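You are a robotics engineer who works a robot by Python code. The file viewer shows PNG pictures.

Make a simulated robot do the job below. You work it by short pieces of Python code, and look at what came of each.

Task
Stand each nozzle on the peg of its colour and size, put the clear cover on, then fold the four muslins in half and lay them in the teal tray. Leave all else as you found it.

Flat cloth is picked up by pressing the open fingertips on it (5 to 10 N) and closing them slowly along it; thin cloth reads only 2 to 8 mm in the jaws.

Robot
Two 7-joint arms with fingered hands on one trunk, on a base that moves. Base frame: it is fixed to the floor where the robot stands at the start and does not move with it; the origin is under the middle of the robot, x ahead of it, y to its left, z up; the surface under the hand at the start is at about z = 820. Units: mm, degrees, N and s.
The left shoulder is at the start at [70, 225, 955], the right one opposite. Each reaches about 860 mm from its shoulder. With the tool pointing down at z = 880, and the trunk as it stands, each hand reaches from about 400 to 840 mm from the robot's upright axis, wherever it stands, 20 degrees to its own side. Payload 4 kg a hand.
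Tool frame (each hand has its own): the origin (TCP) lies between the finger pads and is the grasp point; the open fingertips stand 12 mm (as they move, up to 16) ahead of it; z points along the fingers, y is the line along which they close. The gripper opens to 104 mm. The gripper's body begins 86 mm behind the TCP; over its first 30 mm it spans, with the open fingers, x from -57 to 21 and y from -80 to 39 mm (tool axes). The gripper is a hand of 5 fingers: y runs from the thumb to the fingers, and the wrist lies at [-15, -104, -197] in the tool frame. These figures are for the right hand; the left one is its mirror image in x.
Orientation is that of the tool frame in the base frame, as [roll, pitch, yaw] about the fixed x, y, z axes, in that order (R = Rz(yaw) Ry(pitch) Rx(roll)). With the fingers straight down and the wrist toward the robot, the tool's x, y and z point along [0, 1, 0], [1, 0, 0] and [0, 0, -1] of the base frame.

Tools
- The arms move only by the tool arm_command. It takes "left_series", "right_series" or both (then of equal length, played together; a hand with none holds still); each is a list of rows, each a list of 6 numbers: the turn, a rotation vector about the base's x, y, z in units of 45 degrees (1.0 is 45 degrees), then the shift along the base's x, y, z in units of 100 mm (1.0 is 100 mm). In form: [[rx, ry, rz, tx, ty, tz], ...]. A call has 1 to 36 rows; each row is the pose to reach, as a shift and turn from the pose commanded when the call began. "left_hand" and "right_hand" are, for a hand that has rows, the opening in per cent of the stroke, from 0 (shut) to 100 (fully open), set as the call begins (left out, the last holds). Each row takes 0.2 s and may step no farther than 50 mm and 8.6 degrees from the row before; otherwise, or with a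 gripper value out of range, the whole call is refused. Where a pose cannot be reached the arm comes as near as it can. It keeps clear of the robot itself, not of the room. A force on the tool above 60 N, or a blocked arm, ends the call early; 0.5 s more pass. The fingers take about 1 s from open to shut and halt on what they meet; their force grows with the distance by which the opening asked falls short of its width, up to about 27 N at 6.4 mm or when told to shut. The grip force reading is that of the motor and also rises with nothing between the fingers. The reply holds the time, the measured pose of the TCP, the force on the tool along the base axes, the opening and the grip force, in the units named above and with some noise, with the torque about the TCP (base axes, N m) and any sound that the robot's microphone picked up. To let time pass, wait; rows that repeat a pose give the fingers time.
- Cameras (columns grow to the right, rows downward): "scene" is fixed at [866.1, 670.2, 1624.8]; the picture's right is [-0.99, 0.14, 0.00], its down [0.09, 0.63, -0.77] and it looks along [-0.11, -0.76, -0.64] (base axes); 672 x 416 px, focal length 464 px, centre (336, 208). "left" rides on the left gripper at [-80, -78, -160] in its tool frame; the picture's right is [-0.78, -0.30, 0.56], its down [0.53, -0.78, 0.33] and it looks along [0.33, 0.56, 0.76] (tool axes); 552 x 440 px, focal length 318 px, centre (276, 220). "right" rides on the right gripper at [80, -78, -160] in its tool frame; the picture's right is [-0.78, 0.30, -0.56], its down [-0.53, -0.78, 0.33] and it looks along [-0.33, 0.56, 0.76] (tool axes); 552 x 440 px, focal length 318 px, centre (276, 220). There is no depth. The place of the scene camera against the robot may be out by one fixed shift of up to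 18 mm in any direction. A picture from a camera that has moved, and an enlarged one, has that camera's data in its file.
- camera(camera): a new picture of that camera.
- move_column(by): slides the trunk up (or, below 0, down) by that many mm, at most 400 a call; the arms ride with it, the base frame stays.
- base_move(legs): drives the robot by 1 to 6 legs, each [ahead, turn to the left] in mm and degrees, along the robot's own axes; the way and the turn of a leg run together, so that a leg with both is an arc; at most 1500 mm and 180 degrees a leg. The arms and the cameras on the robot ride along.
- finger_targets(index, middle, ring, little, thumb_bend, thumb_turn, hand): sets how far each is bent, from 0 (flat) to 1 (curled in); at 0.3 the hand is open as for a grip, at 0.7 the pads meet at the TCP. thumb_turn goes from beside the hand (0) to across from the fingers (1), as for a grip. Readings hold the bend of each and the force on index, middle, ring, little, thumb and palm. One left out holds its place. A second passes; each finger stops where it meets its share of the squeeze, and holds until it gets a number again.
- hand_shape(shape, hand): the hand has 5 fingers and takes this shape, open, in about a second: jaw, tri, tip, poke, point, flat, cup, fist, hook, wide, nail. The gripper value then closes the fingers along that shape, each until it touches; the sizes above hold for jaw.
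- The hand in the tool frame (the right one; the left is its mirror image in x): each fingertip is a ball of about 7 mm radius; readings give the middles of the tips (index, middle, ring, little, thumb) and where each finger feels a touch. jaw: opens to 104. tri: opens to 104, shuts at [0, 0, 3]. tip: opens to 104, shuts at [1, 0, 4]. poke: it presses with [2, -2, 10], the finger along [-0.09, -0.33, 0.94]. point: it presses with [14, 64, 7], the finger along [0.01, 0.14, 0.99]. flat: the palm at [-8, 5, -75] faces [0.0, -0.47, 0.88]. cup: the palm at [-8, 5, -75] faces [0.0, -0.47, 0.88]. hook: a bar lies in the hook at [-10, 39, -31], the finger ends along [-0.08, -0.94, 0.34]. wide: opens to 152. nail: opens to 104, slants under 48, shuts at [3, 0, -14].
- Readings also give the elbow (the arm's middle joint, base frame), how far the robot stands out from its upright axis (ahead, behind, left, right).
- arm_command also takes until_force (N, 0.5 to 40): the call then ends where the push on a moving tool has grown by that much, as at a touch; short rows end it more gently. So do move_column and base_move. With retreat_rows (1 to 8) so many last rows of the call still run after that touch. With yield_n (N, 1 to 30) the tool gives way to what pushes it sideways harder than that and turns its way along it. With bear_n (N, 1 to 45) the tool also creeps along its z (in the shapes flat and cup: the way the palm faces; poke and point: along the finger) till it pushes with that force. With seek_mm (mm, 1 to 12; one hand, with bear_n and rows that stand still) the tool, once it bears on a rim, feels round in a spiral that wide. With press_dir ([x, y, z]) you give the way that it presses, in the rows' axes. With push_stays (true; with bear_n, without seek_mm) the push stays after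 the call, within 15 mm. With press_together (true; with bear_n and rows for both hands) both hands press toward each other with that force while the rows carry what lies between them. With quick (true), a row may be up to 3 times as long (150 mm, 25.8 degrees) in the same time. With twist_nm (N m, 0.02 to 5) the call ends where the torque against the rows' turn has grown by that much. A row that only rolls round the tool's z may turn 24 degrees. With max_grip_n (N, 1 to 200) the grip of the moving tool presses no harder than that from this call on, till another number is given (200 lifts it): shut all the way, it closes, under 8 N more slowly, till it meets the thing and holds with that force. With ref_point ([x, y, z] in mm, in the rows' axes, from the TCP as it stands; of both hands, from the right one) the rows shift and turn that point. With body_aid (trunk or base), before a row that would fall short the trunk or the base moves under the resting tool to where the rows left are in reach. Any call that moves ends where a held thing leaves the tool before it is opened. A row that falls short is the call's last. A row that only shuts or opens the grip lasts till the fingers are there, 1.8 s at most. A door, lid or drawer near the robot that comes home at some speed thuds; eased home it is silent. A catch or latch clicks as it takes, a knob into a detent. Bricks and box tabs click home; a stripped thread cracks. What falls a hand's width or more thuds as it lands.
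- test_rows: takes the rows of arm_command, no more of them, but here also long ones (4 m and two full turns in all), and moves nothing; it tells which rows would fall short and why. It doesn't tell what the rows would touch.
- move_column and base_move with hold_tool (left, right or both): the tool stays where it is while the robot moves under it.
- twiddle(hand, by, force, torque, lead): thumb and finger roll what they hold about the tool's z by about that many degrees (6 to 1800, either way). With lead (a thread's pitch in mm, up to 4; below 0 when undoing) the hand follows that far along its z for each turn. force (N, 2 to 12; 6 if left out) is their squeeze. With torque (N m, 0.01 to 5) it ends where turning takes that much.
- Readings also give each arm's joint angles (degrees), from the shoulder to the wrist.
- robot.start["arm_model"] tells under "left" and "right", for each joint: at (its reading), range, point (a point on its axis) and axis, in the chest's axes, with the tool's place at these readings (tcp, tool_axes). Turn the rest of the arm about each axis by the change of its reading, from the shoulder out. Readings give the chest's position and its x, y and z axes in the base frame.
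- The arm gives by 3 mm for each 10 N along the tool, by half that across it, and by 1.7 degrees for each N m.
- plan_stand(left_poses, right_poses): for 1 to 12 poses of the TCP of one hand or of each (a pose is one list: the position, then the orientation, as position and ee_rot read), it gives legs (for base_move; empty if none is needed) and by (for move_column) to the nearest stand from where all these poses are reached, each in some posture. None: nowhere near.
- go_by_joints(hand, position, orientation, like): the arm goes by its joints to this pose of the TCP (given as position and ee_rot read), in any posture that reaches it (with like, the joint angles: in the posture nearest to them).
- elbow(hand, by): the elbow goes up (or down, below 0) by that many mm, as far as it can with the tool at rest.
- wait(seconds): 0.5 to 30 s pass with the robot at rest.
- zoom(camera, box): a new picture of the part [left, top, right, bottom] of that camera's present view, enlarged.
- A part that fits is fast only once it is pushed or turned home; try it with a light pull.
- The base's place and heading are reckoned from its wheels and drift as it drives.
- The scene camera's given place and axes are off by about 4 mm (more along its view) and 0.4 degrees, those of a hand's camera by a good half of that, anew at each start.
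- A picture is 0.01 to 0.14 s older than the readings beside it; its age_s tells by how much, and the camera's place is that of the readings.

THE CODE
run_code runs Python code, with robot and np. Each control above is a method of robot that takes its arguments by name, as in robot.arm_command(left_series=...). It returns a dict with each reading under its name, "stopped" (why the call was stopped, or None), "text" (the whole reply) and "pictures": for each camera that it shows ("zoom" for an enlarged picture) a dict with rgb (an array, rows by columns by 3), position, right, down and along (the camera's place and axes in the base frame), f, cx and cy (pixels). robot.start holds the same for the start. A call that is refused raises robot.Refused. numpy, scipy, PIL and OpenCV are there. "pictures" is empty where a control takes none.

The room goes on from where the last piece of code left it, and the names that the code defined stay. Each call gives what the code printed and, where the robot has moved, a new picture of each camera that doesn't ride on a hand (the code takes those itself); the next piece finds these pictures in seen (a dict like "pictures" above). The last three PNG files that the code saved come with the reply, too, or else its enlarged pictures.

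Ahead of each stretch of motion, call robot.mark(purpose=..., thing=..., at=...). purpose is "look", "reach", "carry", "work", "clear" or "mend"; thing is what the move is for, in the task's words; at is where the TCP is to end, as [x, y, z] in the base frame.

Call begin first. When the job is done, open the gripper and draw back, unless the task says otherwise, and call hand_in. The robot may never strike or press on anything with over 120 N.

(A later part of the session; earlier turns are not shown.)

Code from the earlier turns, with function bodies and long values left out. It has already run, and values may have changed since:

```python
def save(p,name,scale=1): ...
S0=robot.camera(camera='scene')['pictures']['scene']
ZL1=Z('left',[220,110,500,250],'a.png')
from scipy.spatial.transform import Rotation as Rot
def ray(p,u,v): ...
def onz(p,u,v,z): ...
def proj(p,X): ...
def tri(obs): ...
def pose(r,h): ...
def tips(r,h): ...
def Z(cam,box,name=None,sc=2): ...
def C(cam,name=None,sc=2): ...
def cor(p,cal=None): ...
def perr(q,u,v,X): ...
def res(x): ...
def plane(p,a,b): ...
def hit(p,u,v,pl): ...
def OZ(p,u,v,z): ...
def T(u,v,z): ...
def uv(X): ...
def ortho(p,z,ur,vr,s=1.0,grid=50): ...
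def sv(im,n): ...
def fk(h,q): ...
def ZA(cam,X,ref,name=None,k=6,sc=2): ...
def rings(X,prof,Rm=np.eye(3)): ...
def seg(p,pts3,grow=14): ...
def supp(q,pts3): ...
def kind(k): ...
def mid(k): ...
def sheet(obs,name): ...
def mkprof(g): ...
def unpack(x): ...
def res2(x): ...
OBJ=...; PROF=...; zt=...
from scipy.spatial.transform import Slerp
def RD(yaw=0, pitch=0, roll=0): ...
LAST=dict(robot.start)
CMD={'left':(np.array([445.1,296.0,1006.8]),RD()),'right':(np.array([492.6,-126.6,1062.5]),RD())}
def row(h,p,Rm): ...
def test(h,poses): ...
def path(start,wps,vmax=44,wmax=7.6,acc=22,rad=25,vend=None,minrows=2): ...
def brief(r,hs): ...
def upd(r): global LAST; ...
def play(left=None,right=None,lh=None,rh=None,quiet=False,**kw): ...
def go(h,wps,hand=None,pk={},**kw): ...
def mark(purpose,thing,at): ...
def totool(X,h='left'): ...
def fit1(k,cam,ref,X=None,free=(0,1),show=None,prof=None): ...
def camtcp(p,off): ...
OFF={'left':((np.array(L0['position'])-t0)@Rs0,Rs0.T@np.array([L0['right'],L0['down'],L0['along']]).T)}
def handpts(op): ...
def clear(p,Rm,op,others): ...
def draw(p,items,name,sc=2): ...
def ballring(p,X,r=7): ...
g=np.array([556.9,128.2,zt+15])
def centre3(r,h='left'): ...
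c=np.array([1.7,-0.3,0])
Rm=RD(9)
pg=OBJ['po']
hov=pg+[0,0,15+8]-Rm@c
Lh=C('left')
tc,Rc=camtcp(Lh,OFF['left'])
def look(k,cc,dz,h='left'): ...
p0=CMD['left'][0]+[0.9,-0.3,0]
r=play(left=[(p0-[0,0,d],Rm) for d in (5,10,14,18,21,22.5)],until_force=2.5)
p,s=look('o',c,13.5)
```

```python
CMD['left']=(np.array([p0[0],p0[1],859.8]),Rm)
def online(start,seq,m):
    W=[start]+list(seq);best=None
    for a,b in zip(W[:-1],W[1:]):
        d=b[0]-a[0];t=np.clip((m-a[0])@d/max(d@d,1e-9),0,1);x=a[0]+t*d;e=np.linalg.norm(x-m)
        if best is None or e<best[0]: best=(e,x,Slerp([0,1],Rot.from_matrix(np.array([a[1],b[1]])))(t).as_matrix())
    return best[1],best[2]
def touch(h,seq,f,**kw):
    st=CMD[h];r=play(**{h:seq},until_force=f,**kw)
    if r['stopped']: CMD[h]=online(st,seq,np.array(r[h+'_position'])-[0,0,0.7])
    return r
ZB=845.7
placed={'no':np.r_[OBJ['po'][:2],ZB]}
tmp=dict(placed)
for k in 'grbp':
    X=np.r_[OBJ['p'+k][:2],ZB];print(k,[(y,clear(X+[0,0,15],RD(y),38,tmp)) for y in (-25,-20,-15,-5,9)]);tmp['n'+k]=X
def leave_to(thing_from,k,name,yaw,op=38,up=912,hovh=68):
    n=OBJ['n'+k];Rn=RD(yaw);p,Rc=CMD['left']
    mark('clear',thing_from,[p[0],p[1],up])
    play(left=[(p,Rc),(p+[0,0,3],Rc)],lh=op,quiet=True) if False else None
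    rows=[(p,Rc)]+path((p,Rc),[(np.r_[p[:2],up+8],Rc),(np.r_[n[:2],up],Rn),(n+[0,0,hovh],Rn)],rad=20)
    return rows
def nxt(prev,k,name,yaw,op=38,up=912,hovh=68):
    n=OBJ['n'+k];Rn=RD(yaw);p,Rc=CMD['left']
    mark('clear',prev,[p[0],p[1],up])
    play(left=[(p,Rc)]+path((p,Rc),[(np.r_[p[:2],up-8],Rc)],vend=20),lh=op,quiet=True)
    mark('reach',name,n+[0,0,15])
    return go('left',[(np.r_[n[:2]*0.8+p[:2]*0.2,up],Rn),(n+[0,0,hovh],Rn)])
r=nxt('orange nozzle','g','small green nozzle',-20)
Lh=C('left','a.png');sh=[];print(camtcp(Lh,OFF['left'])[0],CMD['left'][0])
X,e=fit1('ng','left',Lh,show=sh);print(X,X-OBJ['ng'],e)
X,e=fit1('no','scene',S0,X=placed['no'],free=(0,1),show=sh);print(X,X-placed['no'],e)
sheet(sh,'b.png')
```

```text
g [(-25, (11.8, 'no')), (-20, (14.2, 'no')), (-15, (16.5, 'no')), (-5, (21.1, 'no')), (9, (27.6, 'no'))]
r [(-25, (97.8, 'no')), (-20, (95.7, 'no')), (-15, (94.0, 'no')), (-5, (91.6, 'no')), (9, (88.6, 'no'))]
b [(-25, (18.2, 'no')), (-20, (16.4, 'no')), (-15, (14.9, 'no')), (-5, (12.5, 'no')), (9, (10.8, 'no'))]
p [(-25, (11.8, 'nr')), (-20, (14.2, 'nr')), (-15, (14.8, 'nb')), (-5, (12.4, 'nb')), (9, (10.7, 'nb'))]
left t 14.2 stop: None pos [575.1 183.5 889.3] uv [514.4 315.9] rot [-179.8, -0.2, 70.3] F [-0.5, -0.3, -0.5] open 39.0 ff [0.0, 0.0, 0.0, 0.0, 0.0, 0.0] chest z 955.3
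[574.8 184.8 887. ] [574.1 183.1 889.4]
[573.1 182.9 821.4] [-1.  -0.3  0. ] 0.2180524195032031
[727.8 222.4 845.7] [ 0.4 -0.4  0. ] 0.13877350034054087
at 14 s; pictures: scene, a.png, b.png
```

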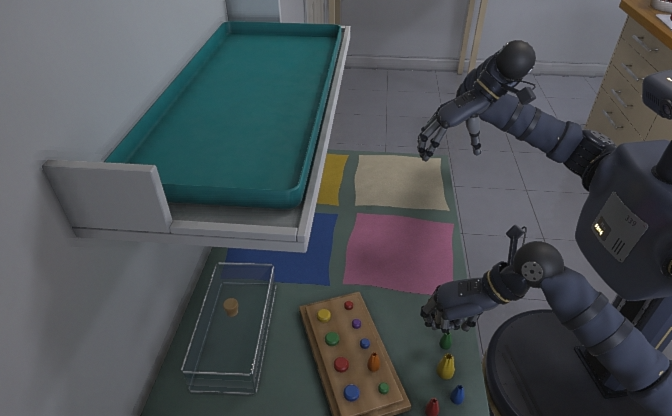

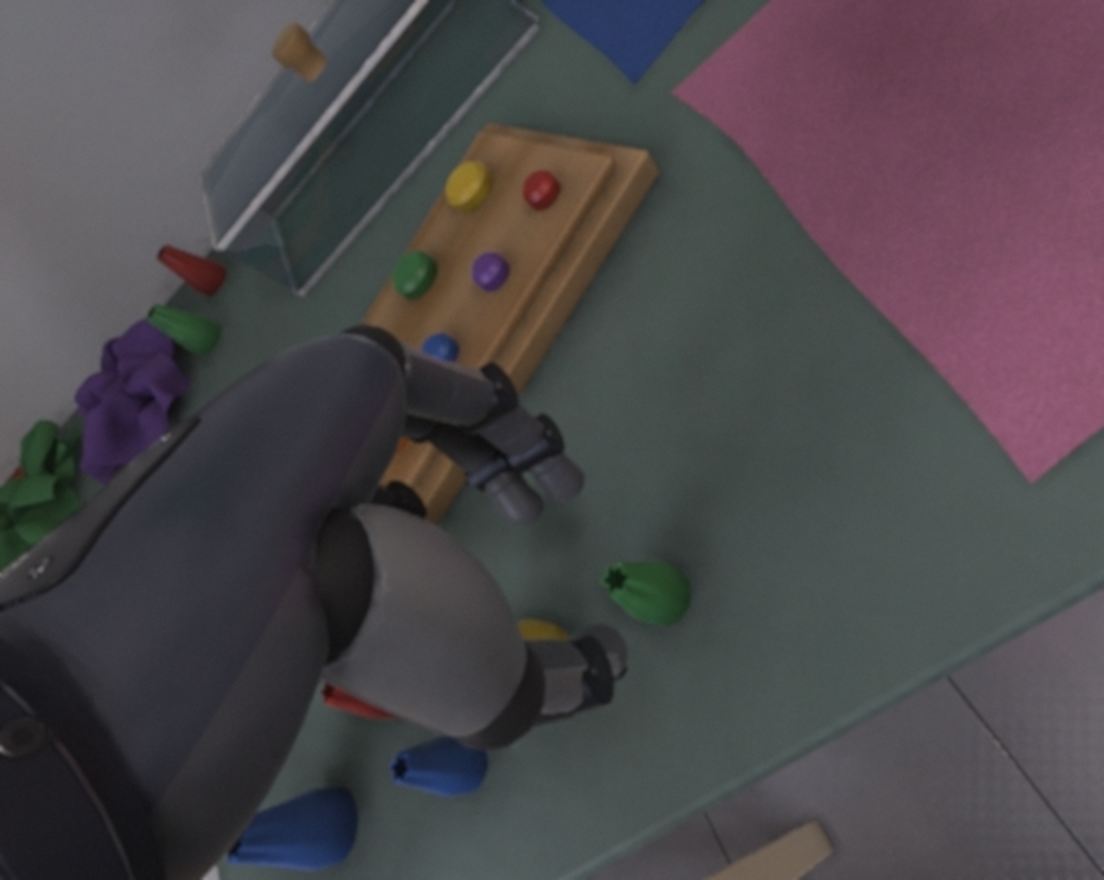

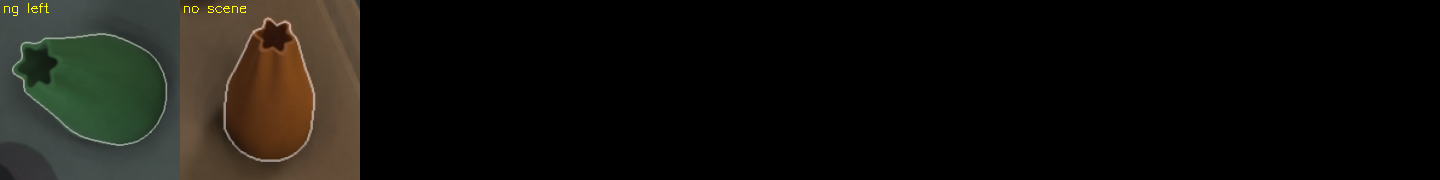

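```python
L2=Lh
ZC2=Z('left',[85,0,285,160])
X,e=fit1('nB','left',Lh);print('nB',X,e);OBJ['nB']=X
for k in ('nR','nG','nb'): print(k,fit1(k,'left',Lh),OBJ[k])
def aim(k,c=(1.5,-0.2)):
    Lh=C('left');tc,Rc=camtcp(Lh,OFF['left']);X,e=fit1('n'+k,'left',Lh);Rm=CMD['left'][1]
    s1=X-tc-Rm@np.r_[c,0];s2=OBJ['n'+k]-np.array(LAST['left_position'])-Rm@np.r_[c,0]
    print('aim',k,X,round(e,2),s1[:2],s2[:2]);return s1,s2,e
def pick(k,name,w=0.6,dz=15,grip=6):
    s1,s2,e=aim(k);assert e<0.6 and np.linalg.norm((s1-s2)[:2])<4
    s=w*s1+(1-w)*s2;p,Rm=CMD['left'];g=np.r_[(p+s)[:2],zt+dz]
    go('left',[(np.r_[g[:2],p[2]-12],Rm),(g,Rm)],pk=dict(vmax=25),quiet=True)
    r=play(left=[CMD['left']],lh=0,max_grip_n=grip);print(centre3(r))
    assert min(np.array(r['left_finger forces'])[[0,1,4]])>0.3
    return r
def carry(k,name,yaw,dz=15,up=905,via=[]):
    c=np.r_[centre3(LAST)[0]*0.5+np.array([1.8,-0.2])*0.5,0];Rn=RD(yaw);p,Rc=CMD['left']
    hov=OBJ['p'+k]+[0,0,dz+8]-Rn@c
    mark('carry',name,hov-[0,0,19])
    r=go('left',[(np.r_[p[:2],up],Rc)]+via+[(np.r_[hov[:2],max(up,hov[2]+22)],Rn),(hov,Rn)])
    c=centre3(r)[0]*0.5+c[:2]*0.5;print(centre3(r));look(k,c,dz-1.3)
    return c
pick('g','small green nozzle')
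c=carry('g','small green nozzle',-15,up=908)
```

```text
nB [617.5 367.8 821.4] 2.0458222280622547
nR (array([1091. ,  289.4,  821.4]), 0.8082599203020073) [1099.8  290.5  821.4]
nG (array([1028.2,  320.8,  821.4]), 0.7476794687288693) [1036.9  322.6  821.4]
nb (array([588.7, 291.7, 821.4]), 1.218376897580642) [590.  293.4 821.4]
aim g [573.1 182.9 821.4] 0.22 [-2.1 -3.4] [-1.3 -1.9]
left t 17.0 stop: None pos [573.4 180.3 837.2] uv [513.5 312.4] rot [-179.8, -0.1, 70.2] F [-0.4, -0.3, 0.1] open 14.2 ff [0.5, 1.1, 0.0, 0.0, 1.4, 0.0] chest z 952.7
(array([ 5.5, -2.1]), np.float64(17.919323487279694))
left t 19.3 stop: None pos [720.2 268.  878.3] uv [635.  432.7] rot [179.9, -0.1, 74.8] F [-0.3, -0.3, -0.1] open 13.4 ff [0.6, 3.5, 0.0, 0.1, 3.8, 0.1] chest z 954.3
(array([ 5.5, -2.3]), np.float64(16.680451118593197))
base [720.9 272.5 863.5] peg [719.9 270.  856.9]
at 19 s; pictures: scene, a.png, b.png
```

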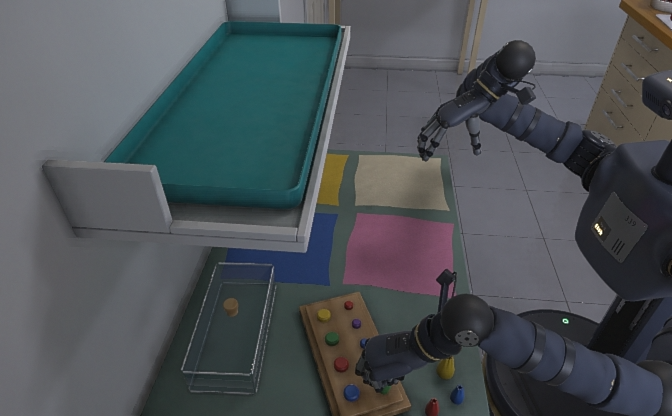

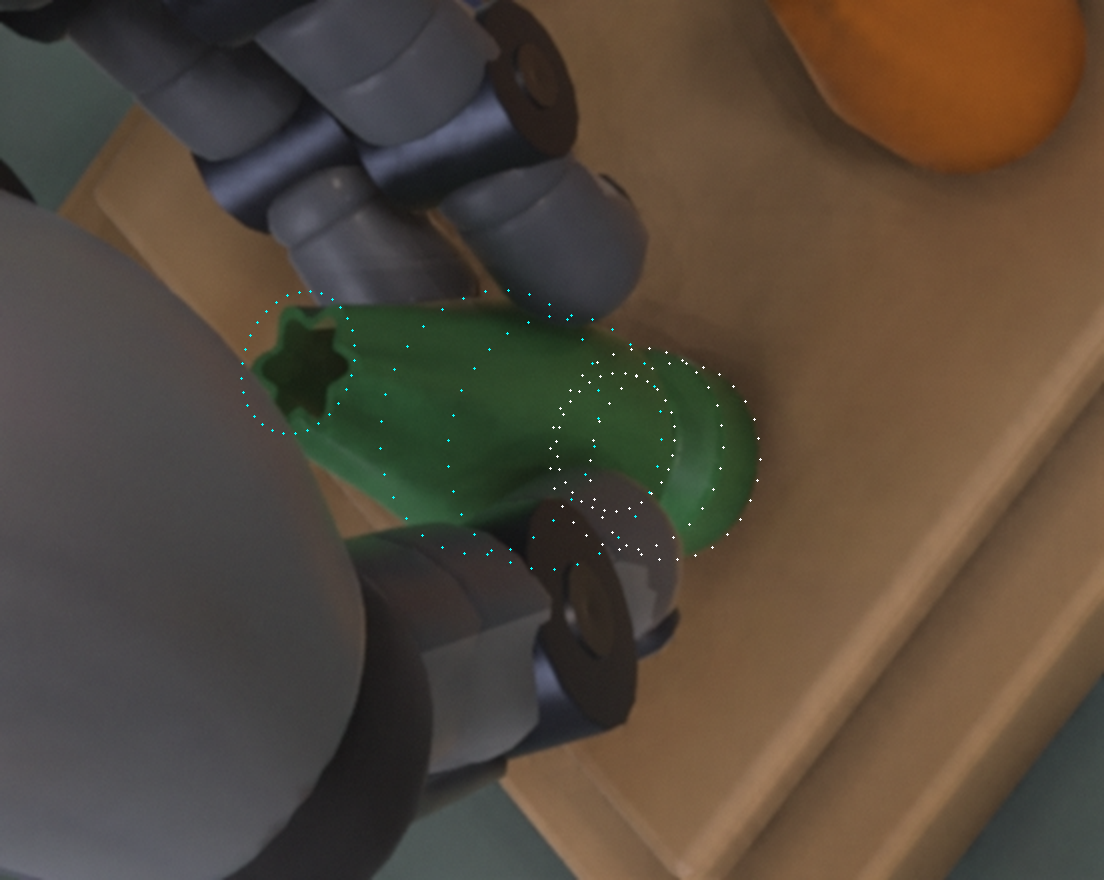

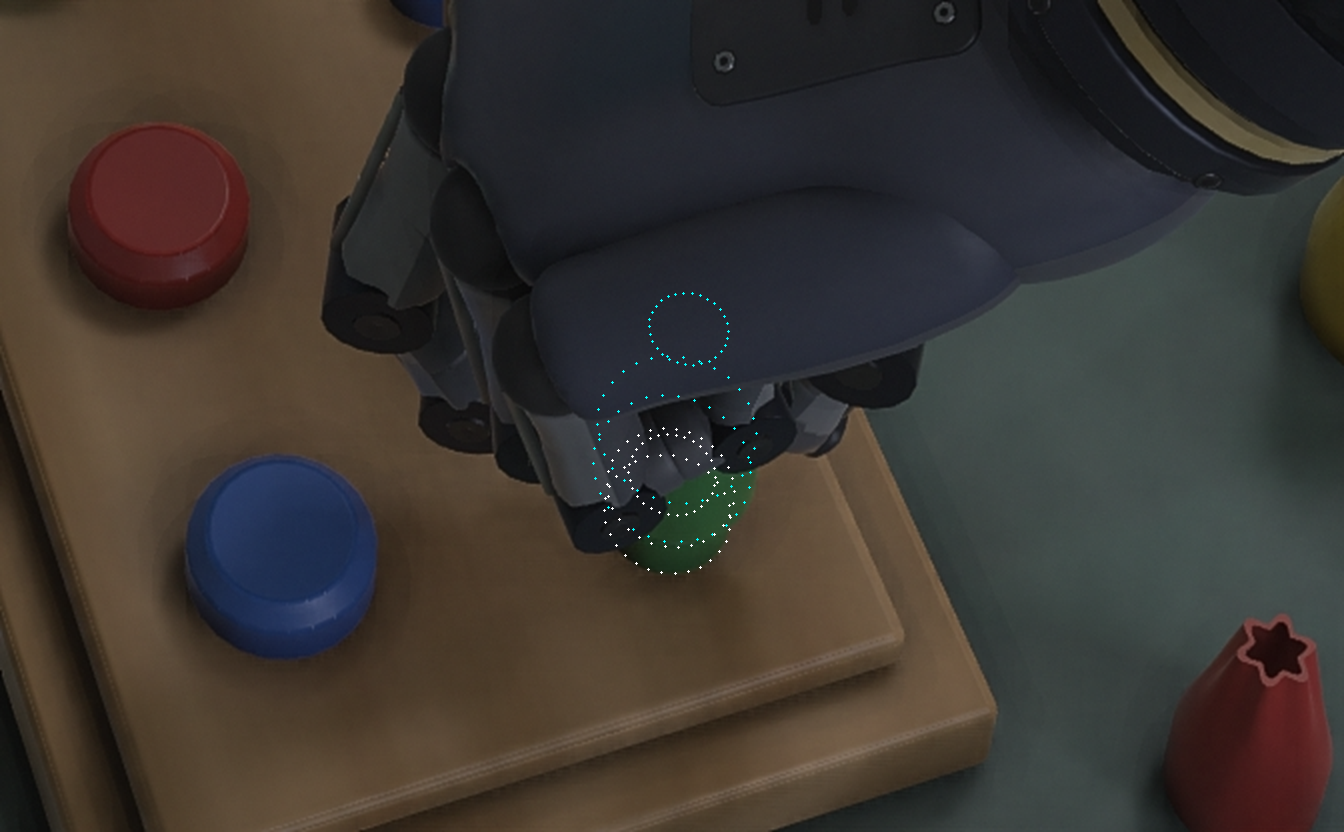

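```python
def lower(sh,dz=15,f=2.5,zb=None):
    p,Rm=CMD['left'];p0=p+np.r_[sh,0];z1=(zb or ZB)+dz-2.5
    zs=[p[2]-3]+list(np.linspace(p[2]-3,z1,6)[1:])
    return touch('left',[(np.r_[p0[:2],z],Rm) for z in zs],f)
r=lower([0.0,-1.7])
p,s=look('g',c,13.7)
```

```text
left t 21.3 stop: stopped in row 6 (left hand): the force on the tool changed by as much as was asked; the commanded pose now lies on the row's line, as far along as the tool got pos [719.9 265.1 860.6] uv [635.4 429.8] rot [179.8, -0.1, 74.8] F [-0.5, -0.4, 0.6] open 11.6 ff [0.6, 4.7, 0.1, 0.0, 4.9, 0.0] chest z 954.8
base [718.8 269.  847.1] peg [719.9 270.  856.9]
at 21 s; pictures: scene, a.png, b.png
```

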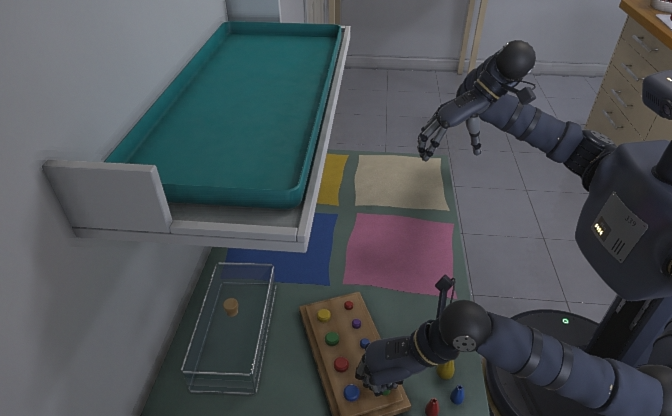

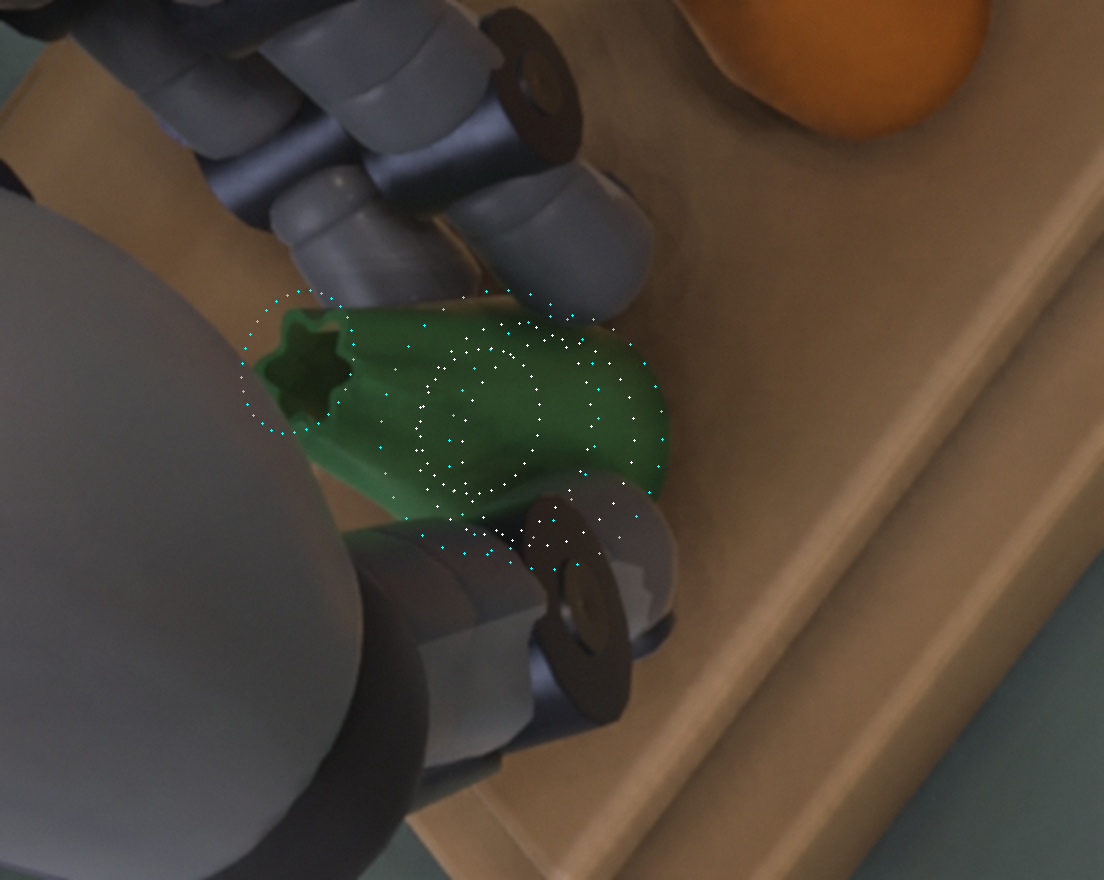

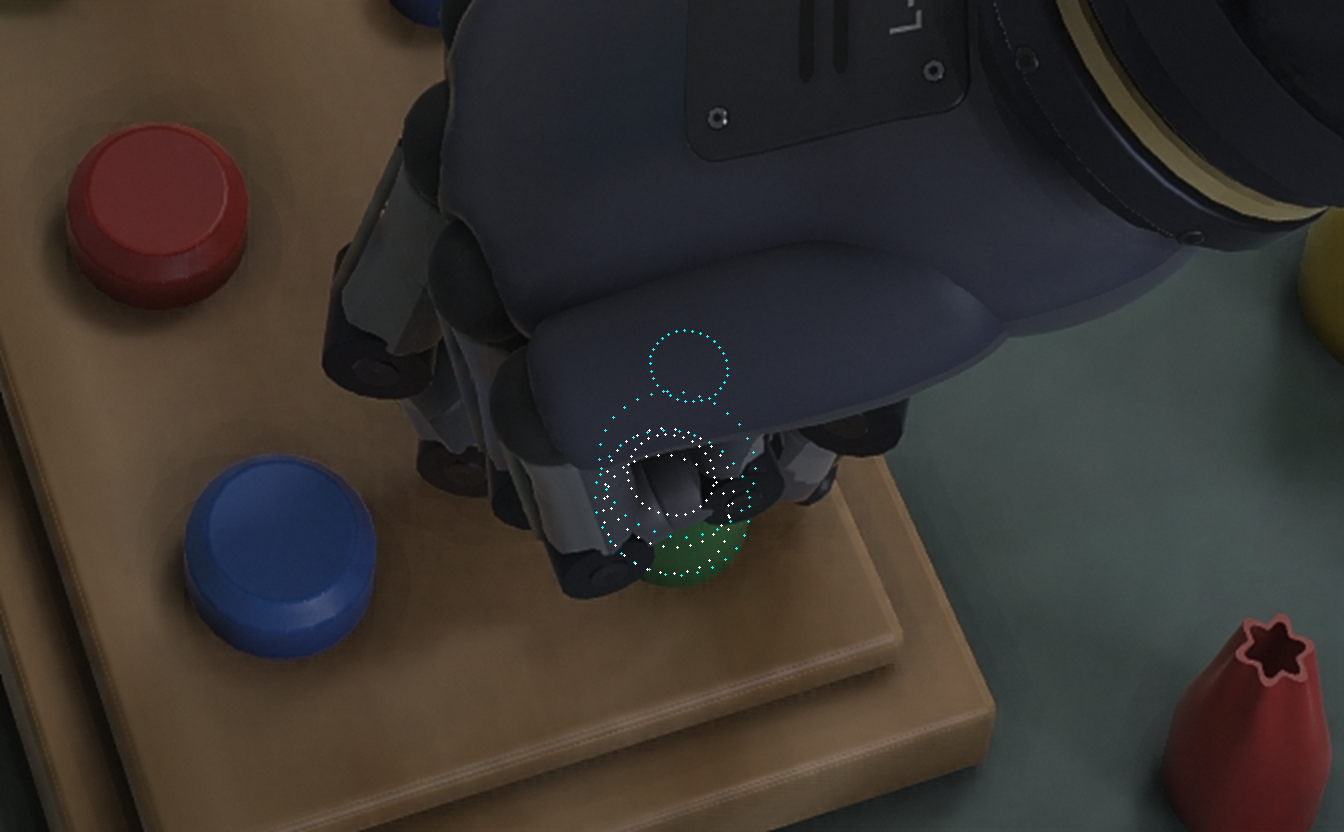

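```python
placed['ng']=np.r_[OBJ['pg'][:2],ZB]
def check(k):
    sh=[];X,e=fit1('n'+k,'scene',S0,X=placed['n'+k],show=sh);print('check',k,(X-placed['n'+k])[:2],round(e,2))
def pick(k,name,w=0.25,dz=15,grip=6,c=(0.8,-0.2)):
    s1,s2,e=aim(k,c);assert e<0.7 and np.linalg.norm((s1-s2)[:2])<4
    p,Rm=CMD['left'];s0=OBJ['n'+k]-Rm@np.r_[c,0]-p
    s=w*s1+(1-w)*s0;g=np.r_[(p+s)[:2],zt+dz]
    go('left',[(np.r_[g[:2],p[2]-12],Rm),(g,Rm)],pk=dict(vmax=25),quiet=True)
    r=play(left=[CMD['left']],lh=0,max_grip_n=grip);print(centre3(r))
    assert min(np.array(r['left_finger forces'])[[1,4]])>0.3
    return r
r=nxt('small green nozzle','r','small red nozzle',-15)
check('g')
L3=C('left','c.png')
pick('r','small red nozzle')
c=carry('r','small red nozzle',-15,up=912)
```

```text
left t 24.8 stop: None pos [643.  310.9 889.7] uv [549.8 455.9] rot [179.8, -0.1, 74.8] F [0.0, 0.5, 0.4] open 39.6 ff [0.0, 0.0, 0.1, 0.0, 0.1, 0.0] chest z 955.7
check g [-0.7 -0.1] 0.29
aim r [641.  310.3 821.4] 0.16 [-1.7 -0.7] [-1.  -1.5]
left t 27.4 stop: None pos [642.9 309.1 837.3] uv [550.1 454.1] rot [179.8, -0.1, 74.8] F [0.8, -0.9, 1.1] open 14.1 ff [1.2, 0.5, 0.0, 0.0, 1.5, 0.0] chest z 955.7
(array([ 2.4, -1.9]), np.float64(17.643905316112022))
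left t 30.0 stop: None pos [752.5  78.9 880.6] uv [711.7 256.9] rot [-179.9, -0.2, 75.1] F [0.3, 0.0, 0.0] open 14.1 ff [2.0, 2.7, 0.0, 0.1, 4.2, 0.0] chest z 955.6
(array([ 1.7, -0.2]), np.float64(16.278234401716645))
base [751.2  82.1 866.5] peg [750.   81.2 856.9]
at 30 s; pictures: scene, c.png, a.png, b.png
```

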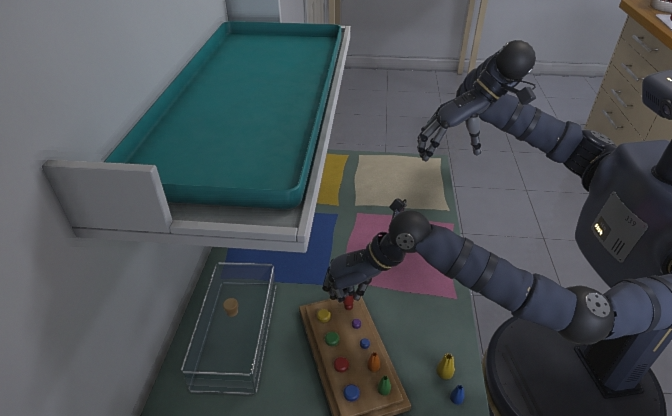

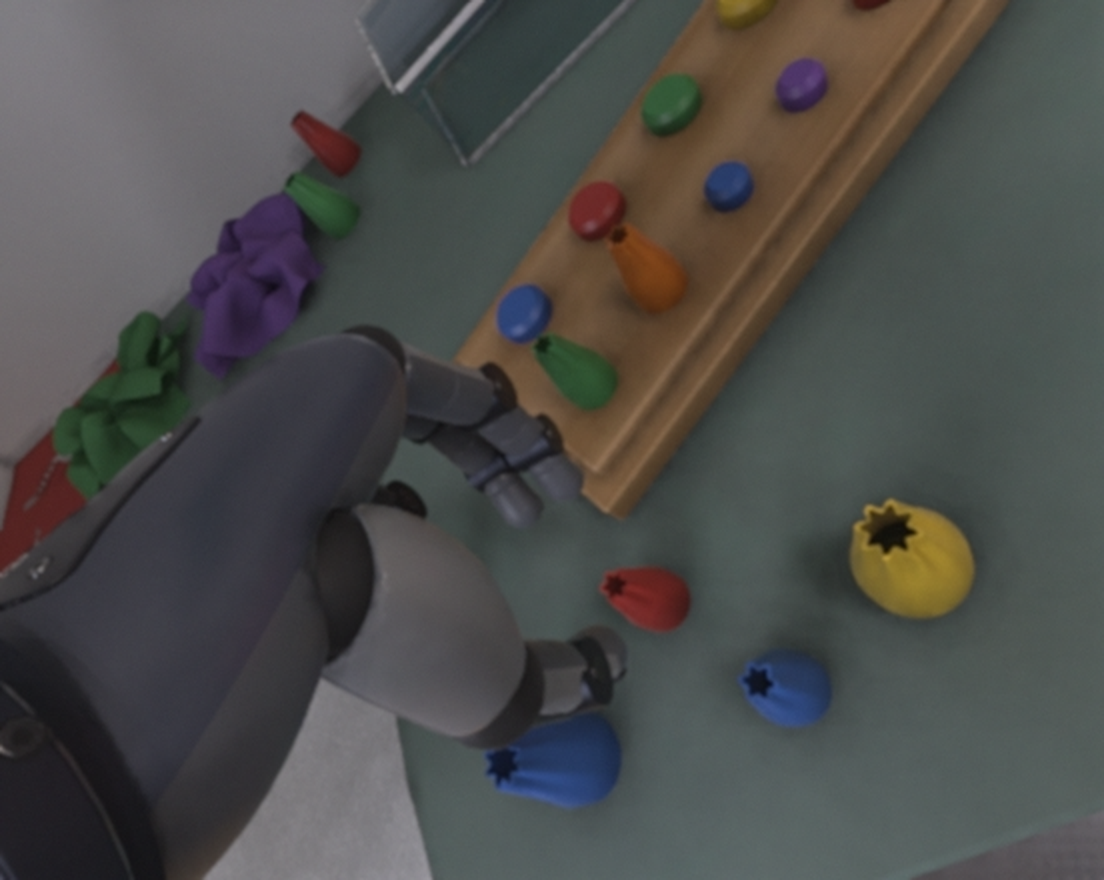

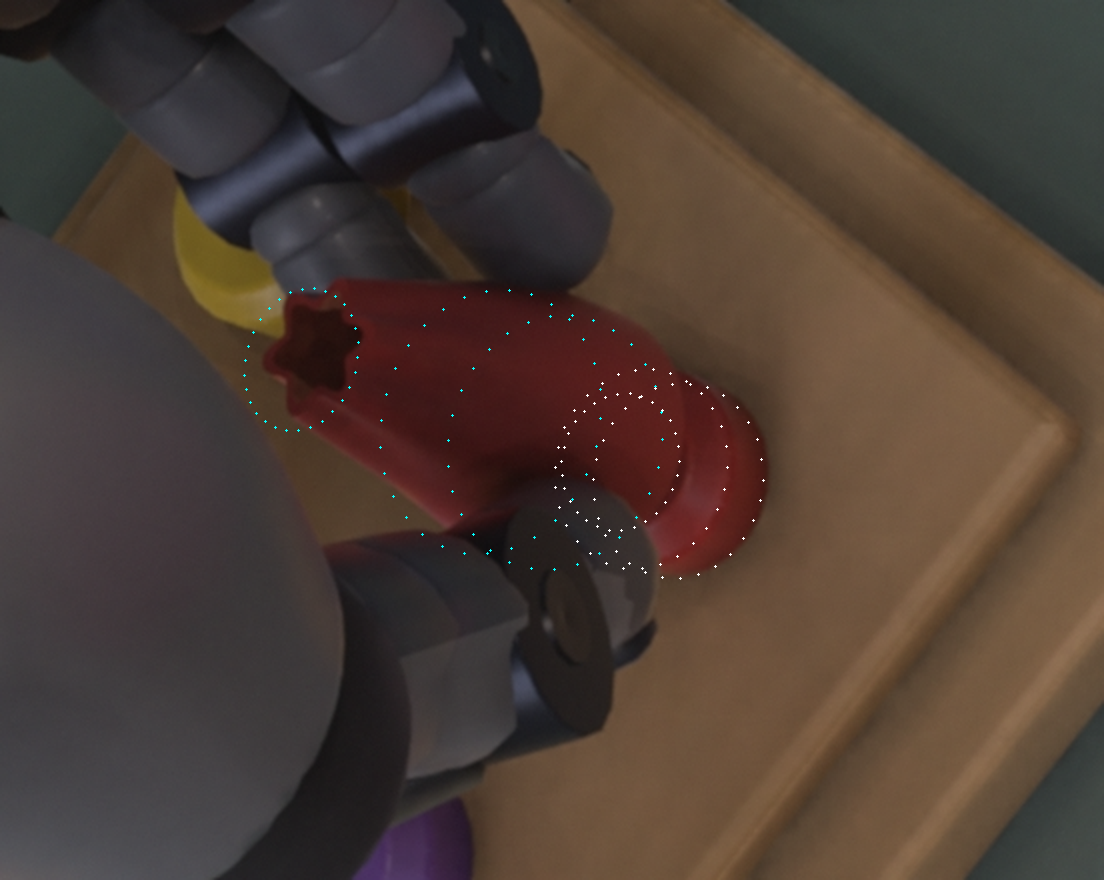

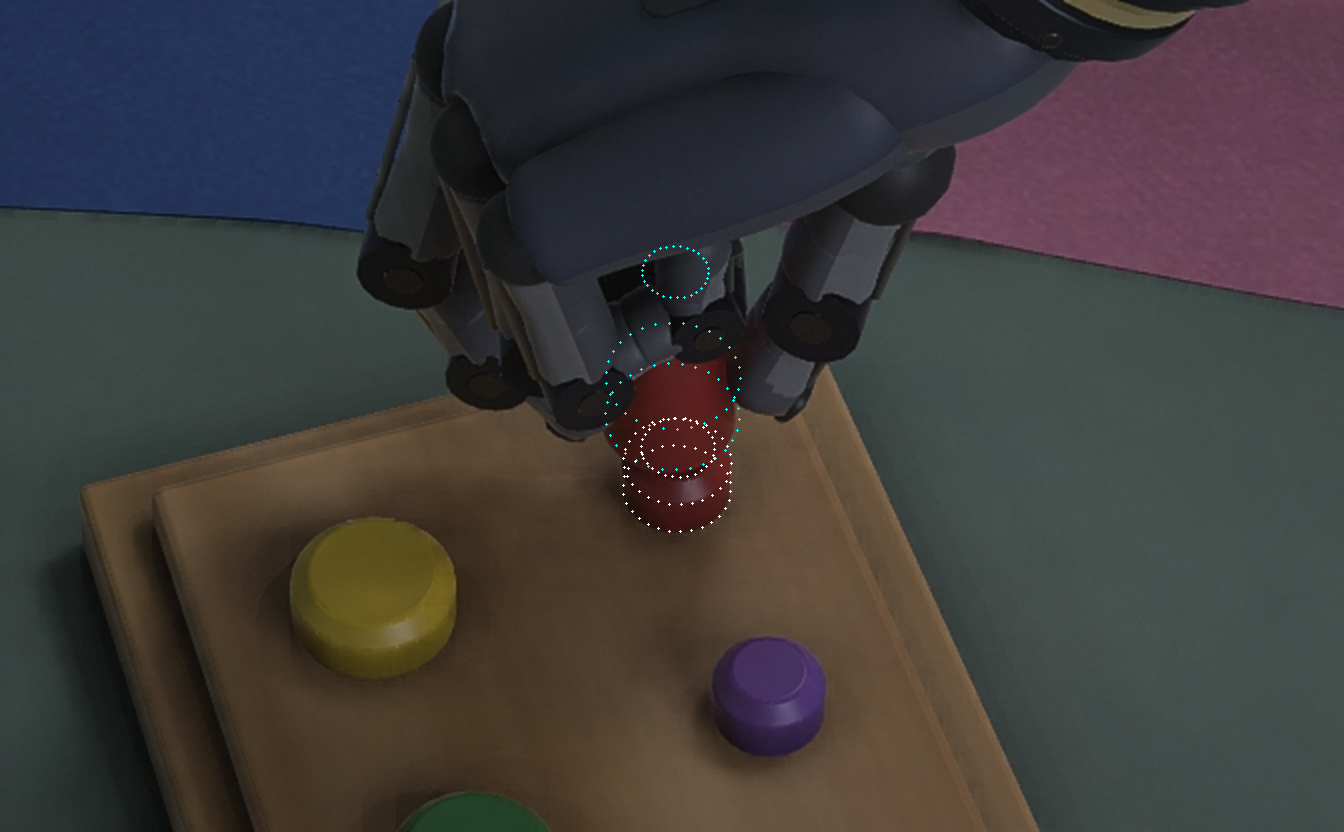

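```python
r=lower([-1.3,0.3])
assert abs(r['left_position'][2]-860.7)<2
placed['nr']=np.r_[OBJ['pr'][:2],ZB]
r=nxt('small red nozzle','b','small blue nozzle',-15)
check('r')
L4=C('left','c.png')
pick('b','small blue nozzle')
c=carry('b','small blue nozzle',-15,up=912)
```

```text
left t 31.7 stop: None pos [749.2  80.6 859.5] uv [708.1 257.7] rot [179.8, 0.0, 75.1] F [0.8, 0.4, 1.7] open 14.0 ff [2.4, 3.2, 0.0, 0.0, 4.6, 0.1] chest z 953.6
left t 36.3 stop: None pos [589.8 292.7 891.4] uv [502.5 425.5] rot [179.9, 0.0, 75.1] F [0.1, 0.5, 0.7] open 38.0 ff [0.0, 0.1, 0.0, 0.0, 0.1, 0.0] chest z 952.2
check r [-0.5 -0.2] 0.2
aim b [589.8 294.9 821.4] 0.23 [ 0.7 -0.4] [ 0.2 -0.1]
left t 38.8 stop: None pos [591.2 292.7 837.3] uv [503.9 425.8] rot [-180.0, -0.2, 75.2] F [-0.2, -0.2, 0.6] open 15.5 ff [1.0, 0.2, 0.0, 0.0, 1.0, 0.1] chest z 956.4
(array([ 3.1, -1.5]), np.float64(17.495429270613677))
Traceback (most recent call last):
  File "code24", line 8, in <module>
    pick('b','small blue nozzle')
    ~~~~^^^^^^^^^^^^^^^^^^^^^^^^^
  File "code23", line 11, in pick
    assert min(np.array(r['left_finger forces'])[[1,4]])>0.3
           ^^^^^^^^^^^^^^^^^^^^^^^^^^^^^^^^^^^^^^^^^^^^^^^^^
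AssertionError
at 39 s; pictures: scene, c.png
```

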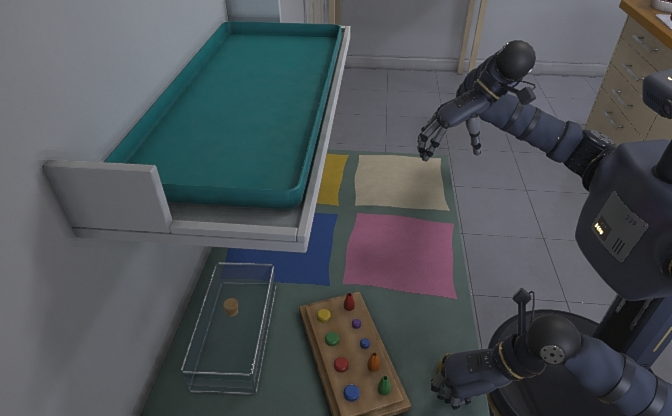

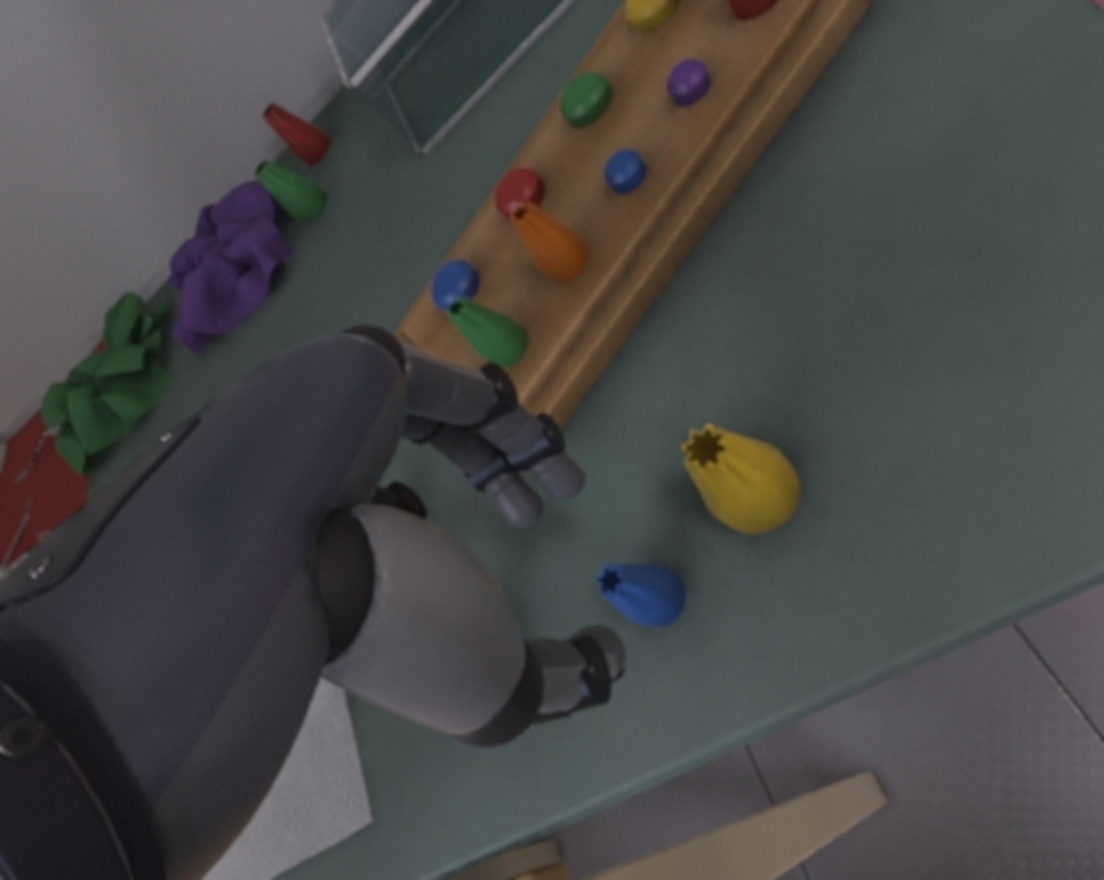

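```python
p=Z('left',[230,215,370,345],'a.png')
# large blue and purple nozzle from the pictures so far
print('B tip',tri([(cor(L3),503/2,765/2),(cor(L2),236/2,857/2)]), OZ(L3,503/2,765/2,zt+49.5))
print('p tip',OZ(ZL1,28,207,zt+37.3))
```

```text
B tip (array([618.9, 376.4, 864.3]), [2.3, 2.3]) [618.3 370.9 870.9]
p tip [708.4 384.8 858.7]
at 39 s; pictures: a.png
```

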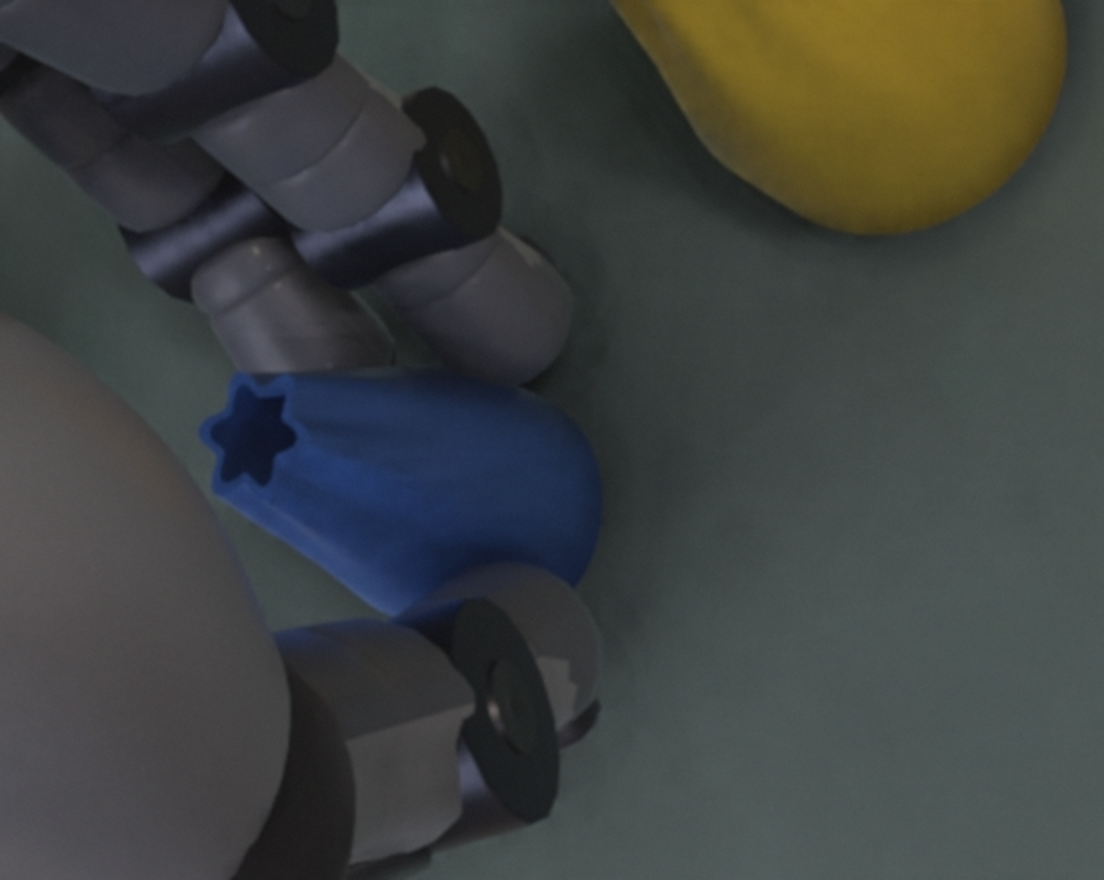

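```python
OBJ['nB']=np.array([618.3,370.9,zt]);OBJ['np']=np.array([708.4,384.8,zt])
c=carry('b','small blue nozzle',-15,up=912)
```

```text
left t 41.1 stop: None pos [735.  171.2 880.9] uv [672.6 342.3] rot [-180.0, -0.2, 74.9] F [-0.4, 0.2, 1.0] open 13.1 ff [1.1, 2.7, 0.0, 0.1, 3.7, 0.1] chest z 954.6
(array([ 3. , -0.6]), np.float64(16.679499240921306))
base [735.6 173.5 866.8] peg [735.  175.6 856.9]
at 41 s; pictures: scene, a.png, b.png
```

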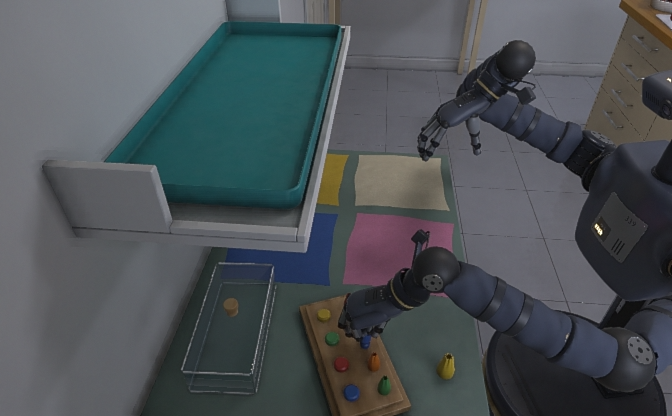

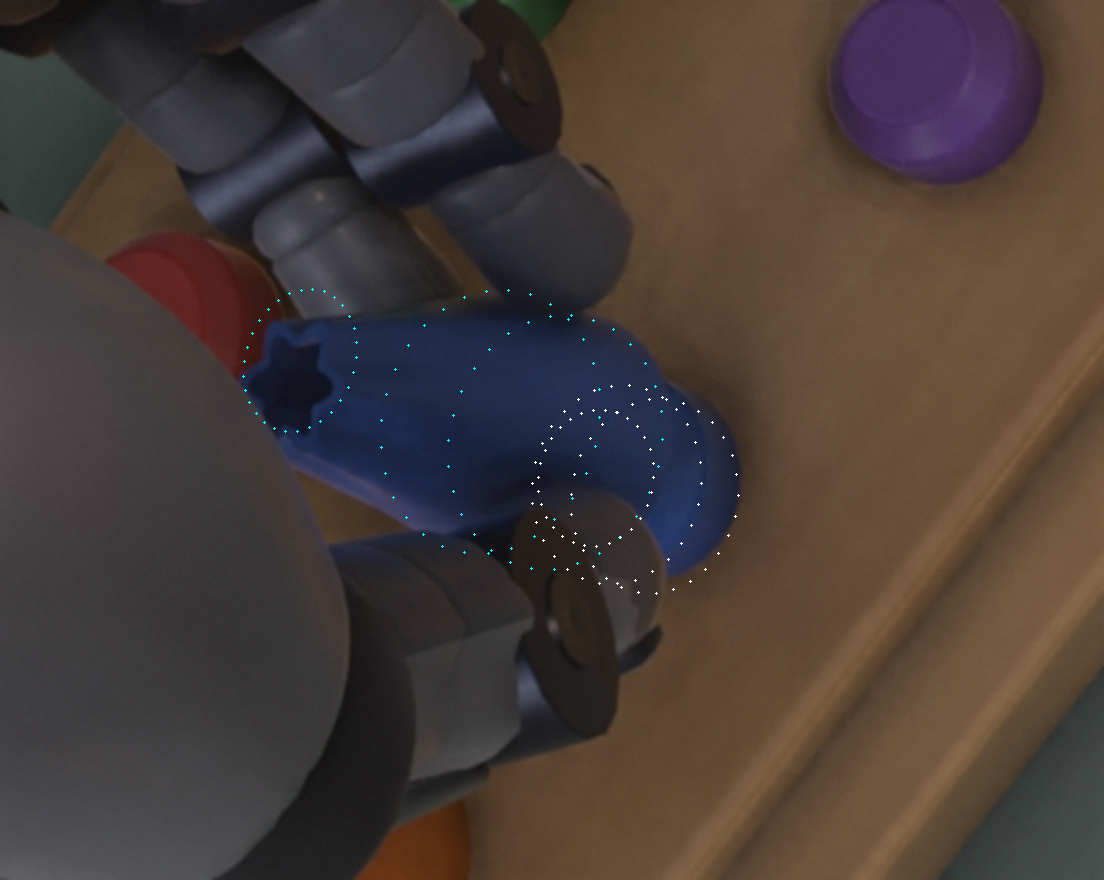

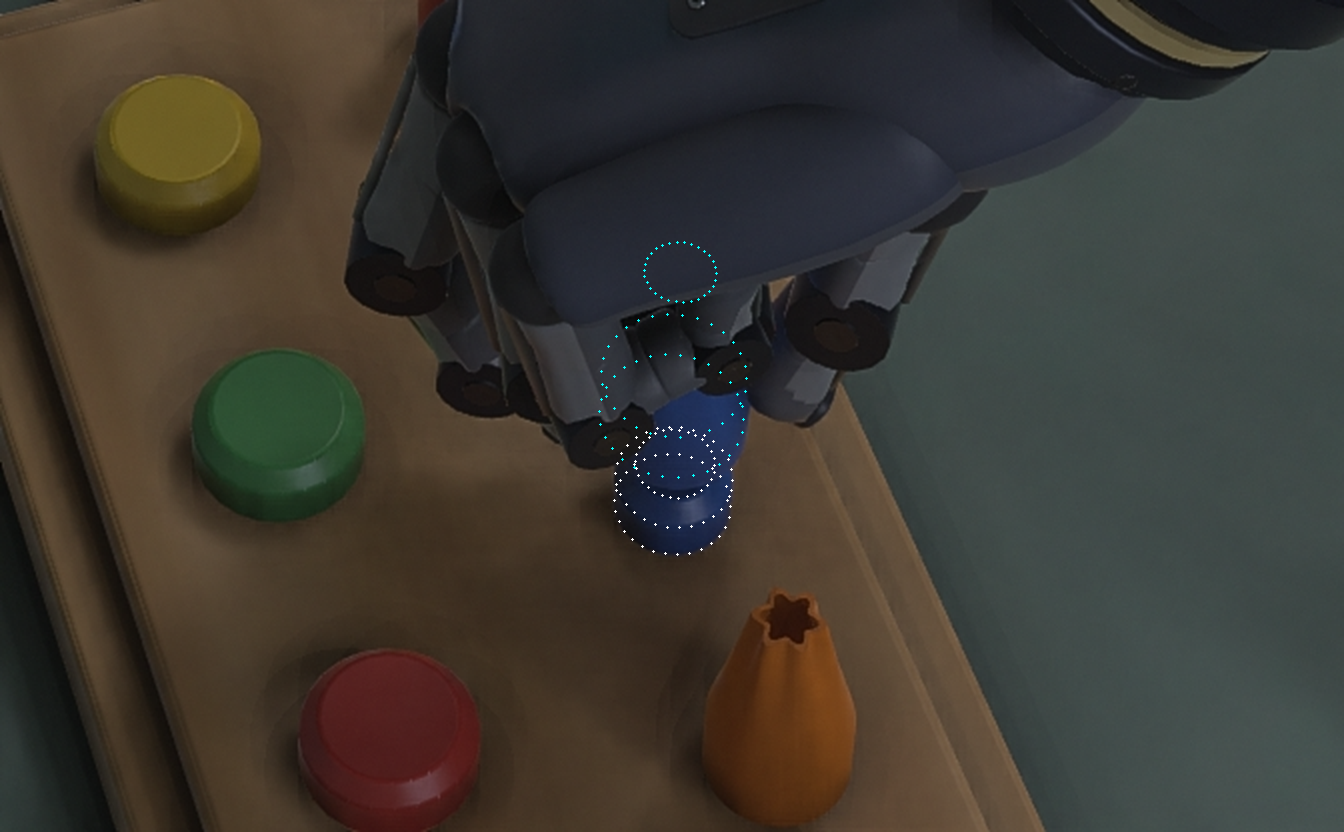

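```python
r=lower([0,0.2])
assert abs(r['left_position'][2]-860.7)<2
placed['nb']=np.r_[OBJ['pb'][:2],ZB]
test('left',[(OBJ['np']+[0,0,90],RD(-5)),(OBJ['np']+[0,0,15],RD(-5))])
r=nxt('small blue nozzle','p','purple nozzle',-5)
check('b')
L5=C('left','c.png')
s=aim('p')
for k in ('nR','nG'): print(k,fit1(k,'left',L5),OBJ[k])
```

```text
left t 43.1 stop: stopped in row 6 (left hand): the force on the tool changed by as much as was asked; the commanded pose now lies on the row's line, as far along as the tool got pos [734.4 173.1 860.7] uv [671.6 344. ] rot [-180.0, -0.2, 75.0] F [-0.7, -0.9, 1.4] open 15.7 ff [1.1, 3.6, 0.1, 0.1, 4.5, 0.0] chest z 954.6
every row is in reach
left fingertips at the last pose, as now bent (base frame): [[719.0, 375.0, 833.0], [724.0, 393.0, 833.0], [706.0, 411.0, 901.0], [705.0, 422.0, 906.0], [692.0, 387.0, 834.0]]
left t 47.3 stop: None pos [707.8 386.1 889. ] uv [594.7 544.4] rot [179.7, 0.2, 84.7] F [0.3, -0.6, 0.8] open 38.7 ff [0.0, 0.1, 0.1, 0.0, 0.1, 0.0] chest z 952.4
check b [0.2 0.7] 0.18
aim p [706.4 384.8 821.4] 0.17 [-0.4 -2.4] [ 0.7 -2.8]
nR (array([1093.2,  290.6,  821.4]), 9.434058450700496) [1099.8  290.5  821.4]
nG (array([1032. ,  322.3,  821.4]), 0.17728142165468544) [1036.9  322.6  821.4]
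at 47 s; pictures: scene, c.png
```

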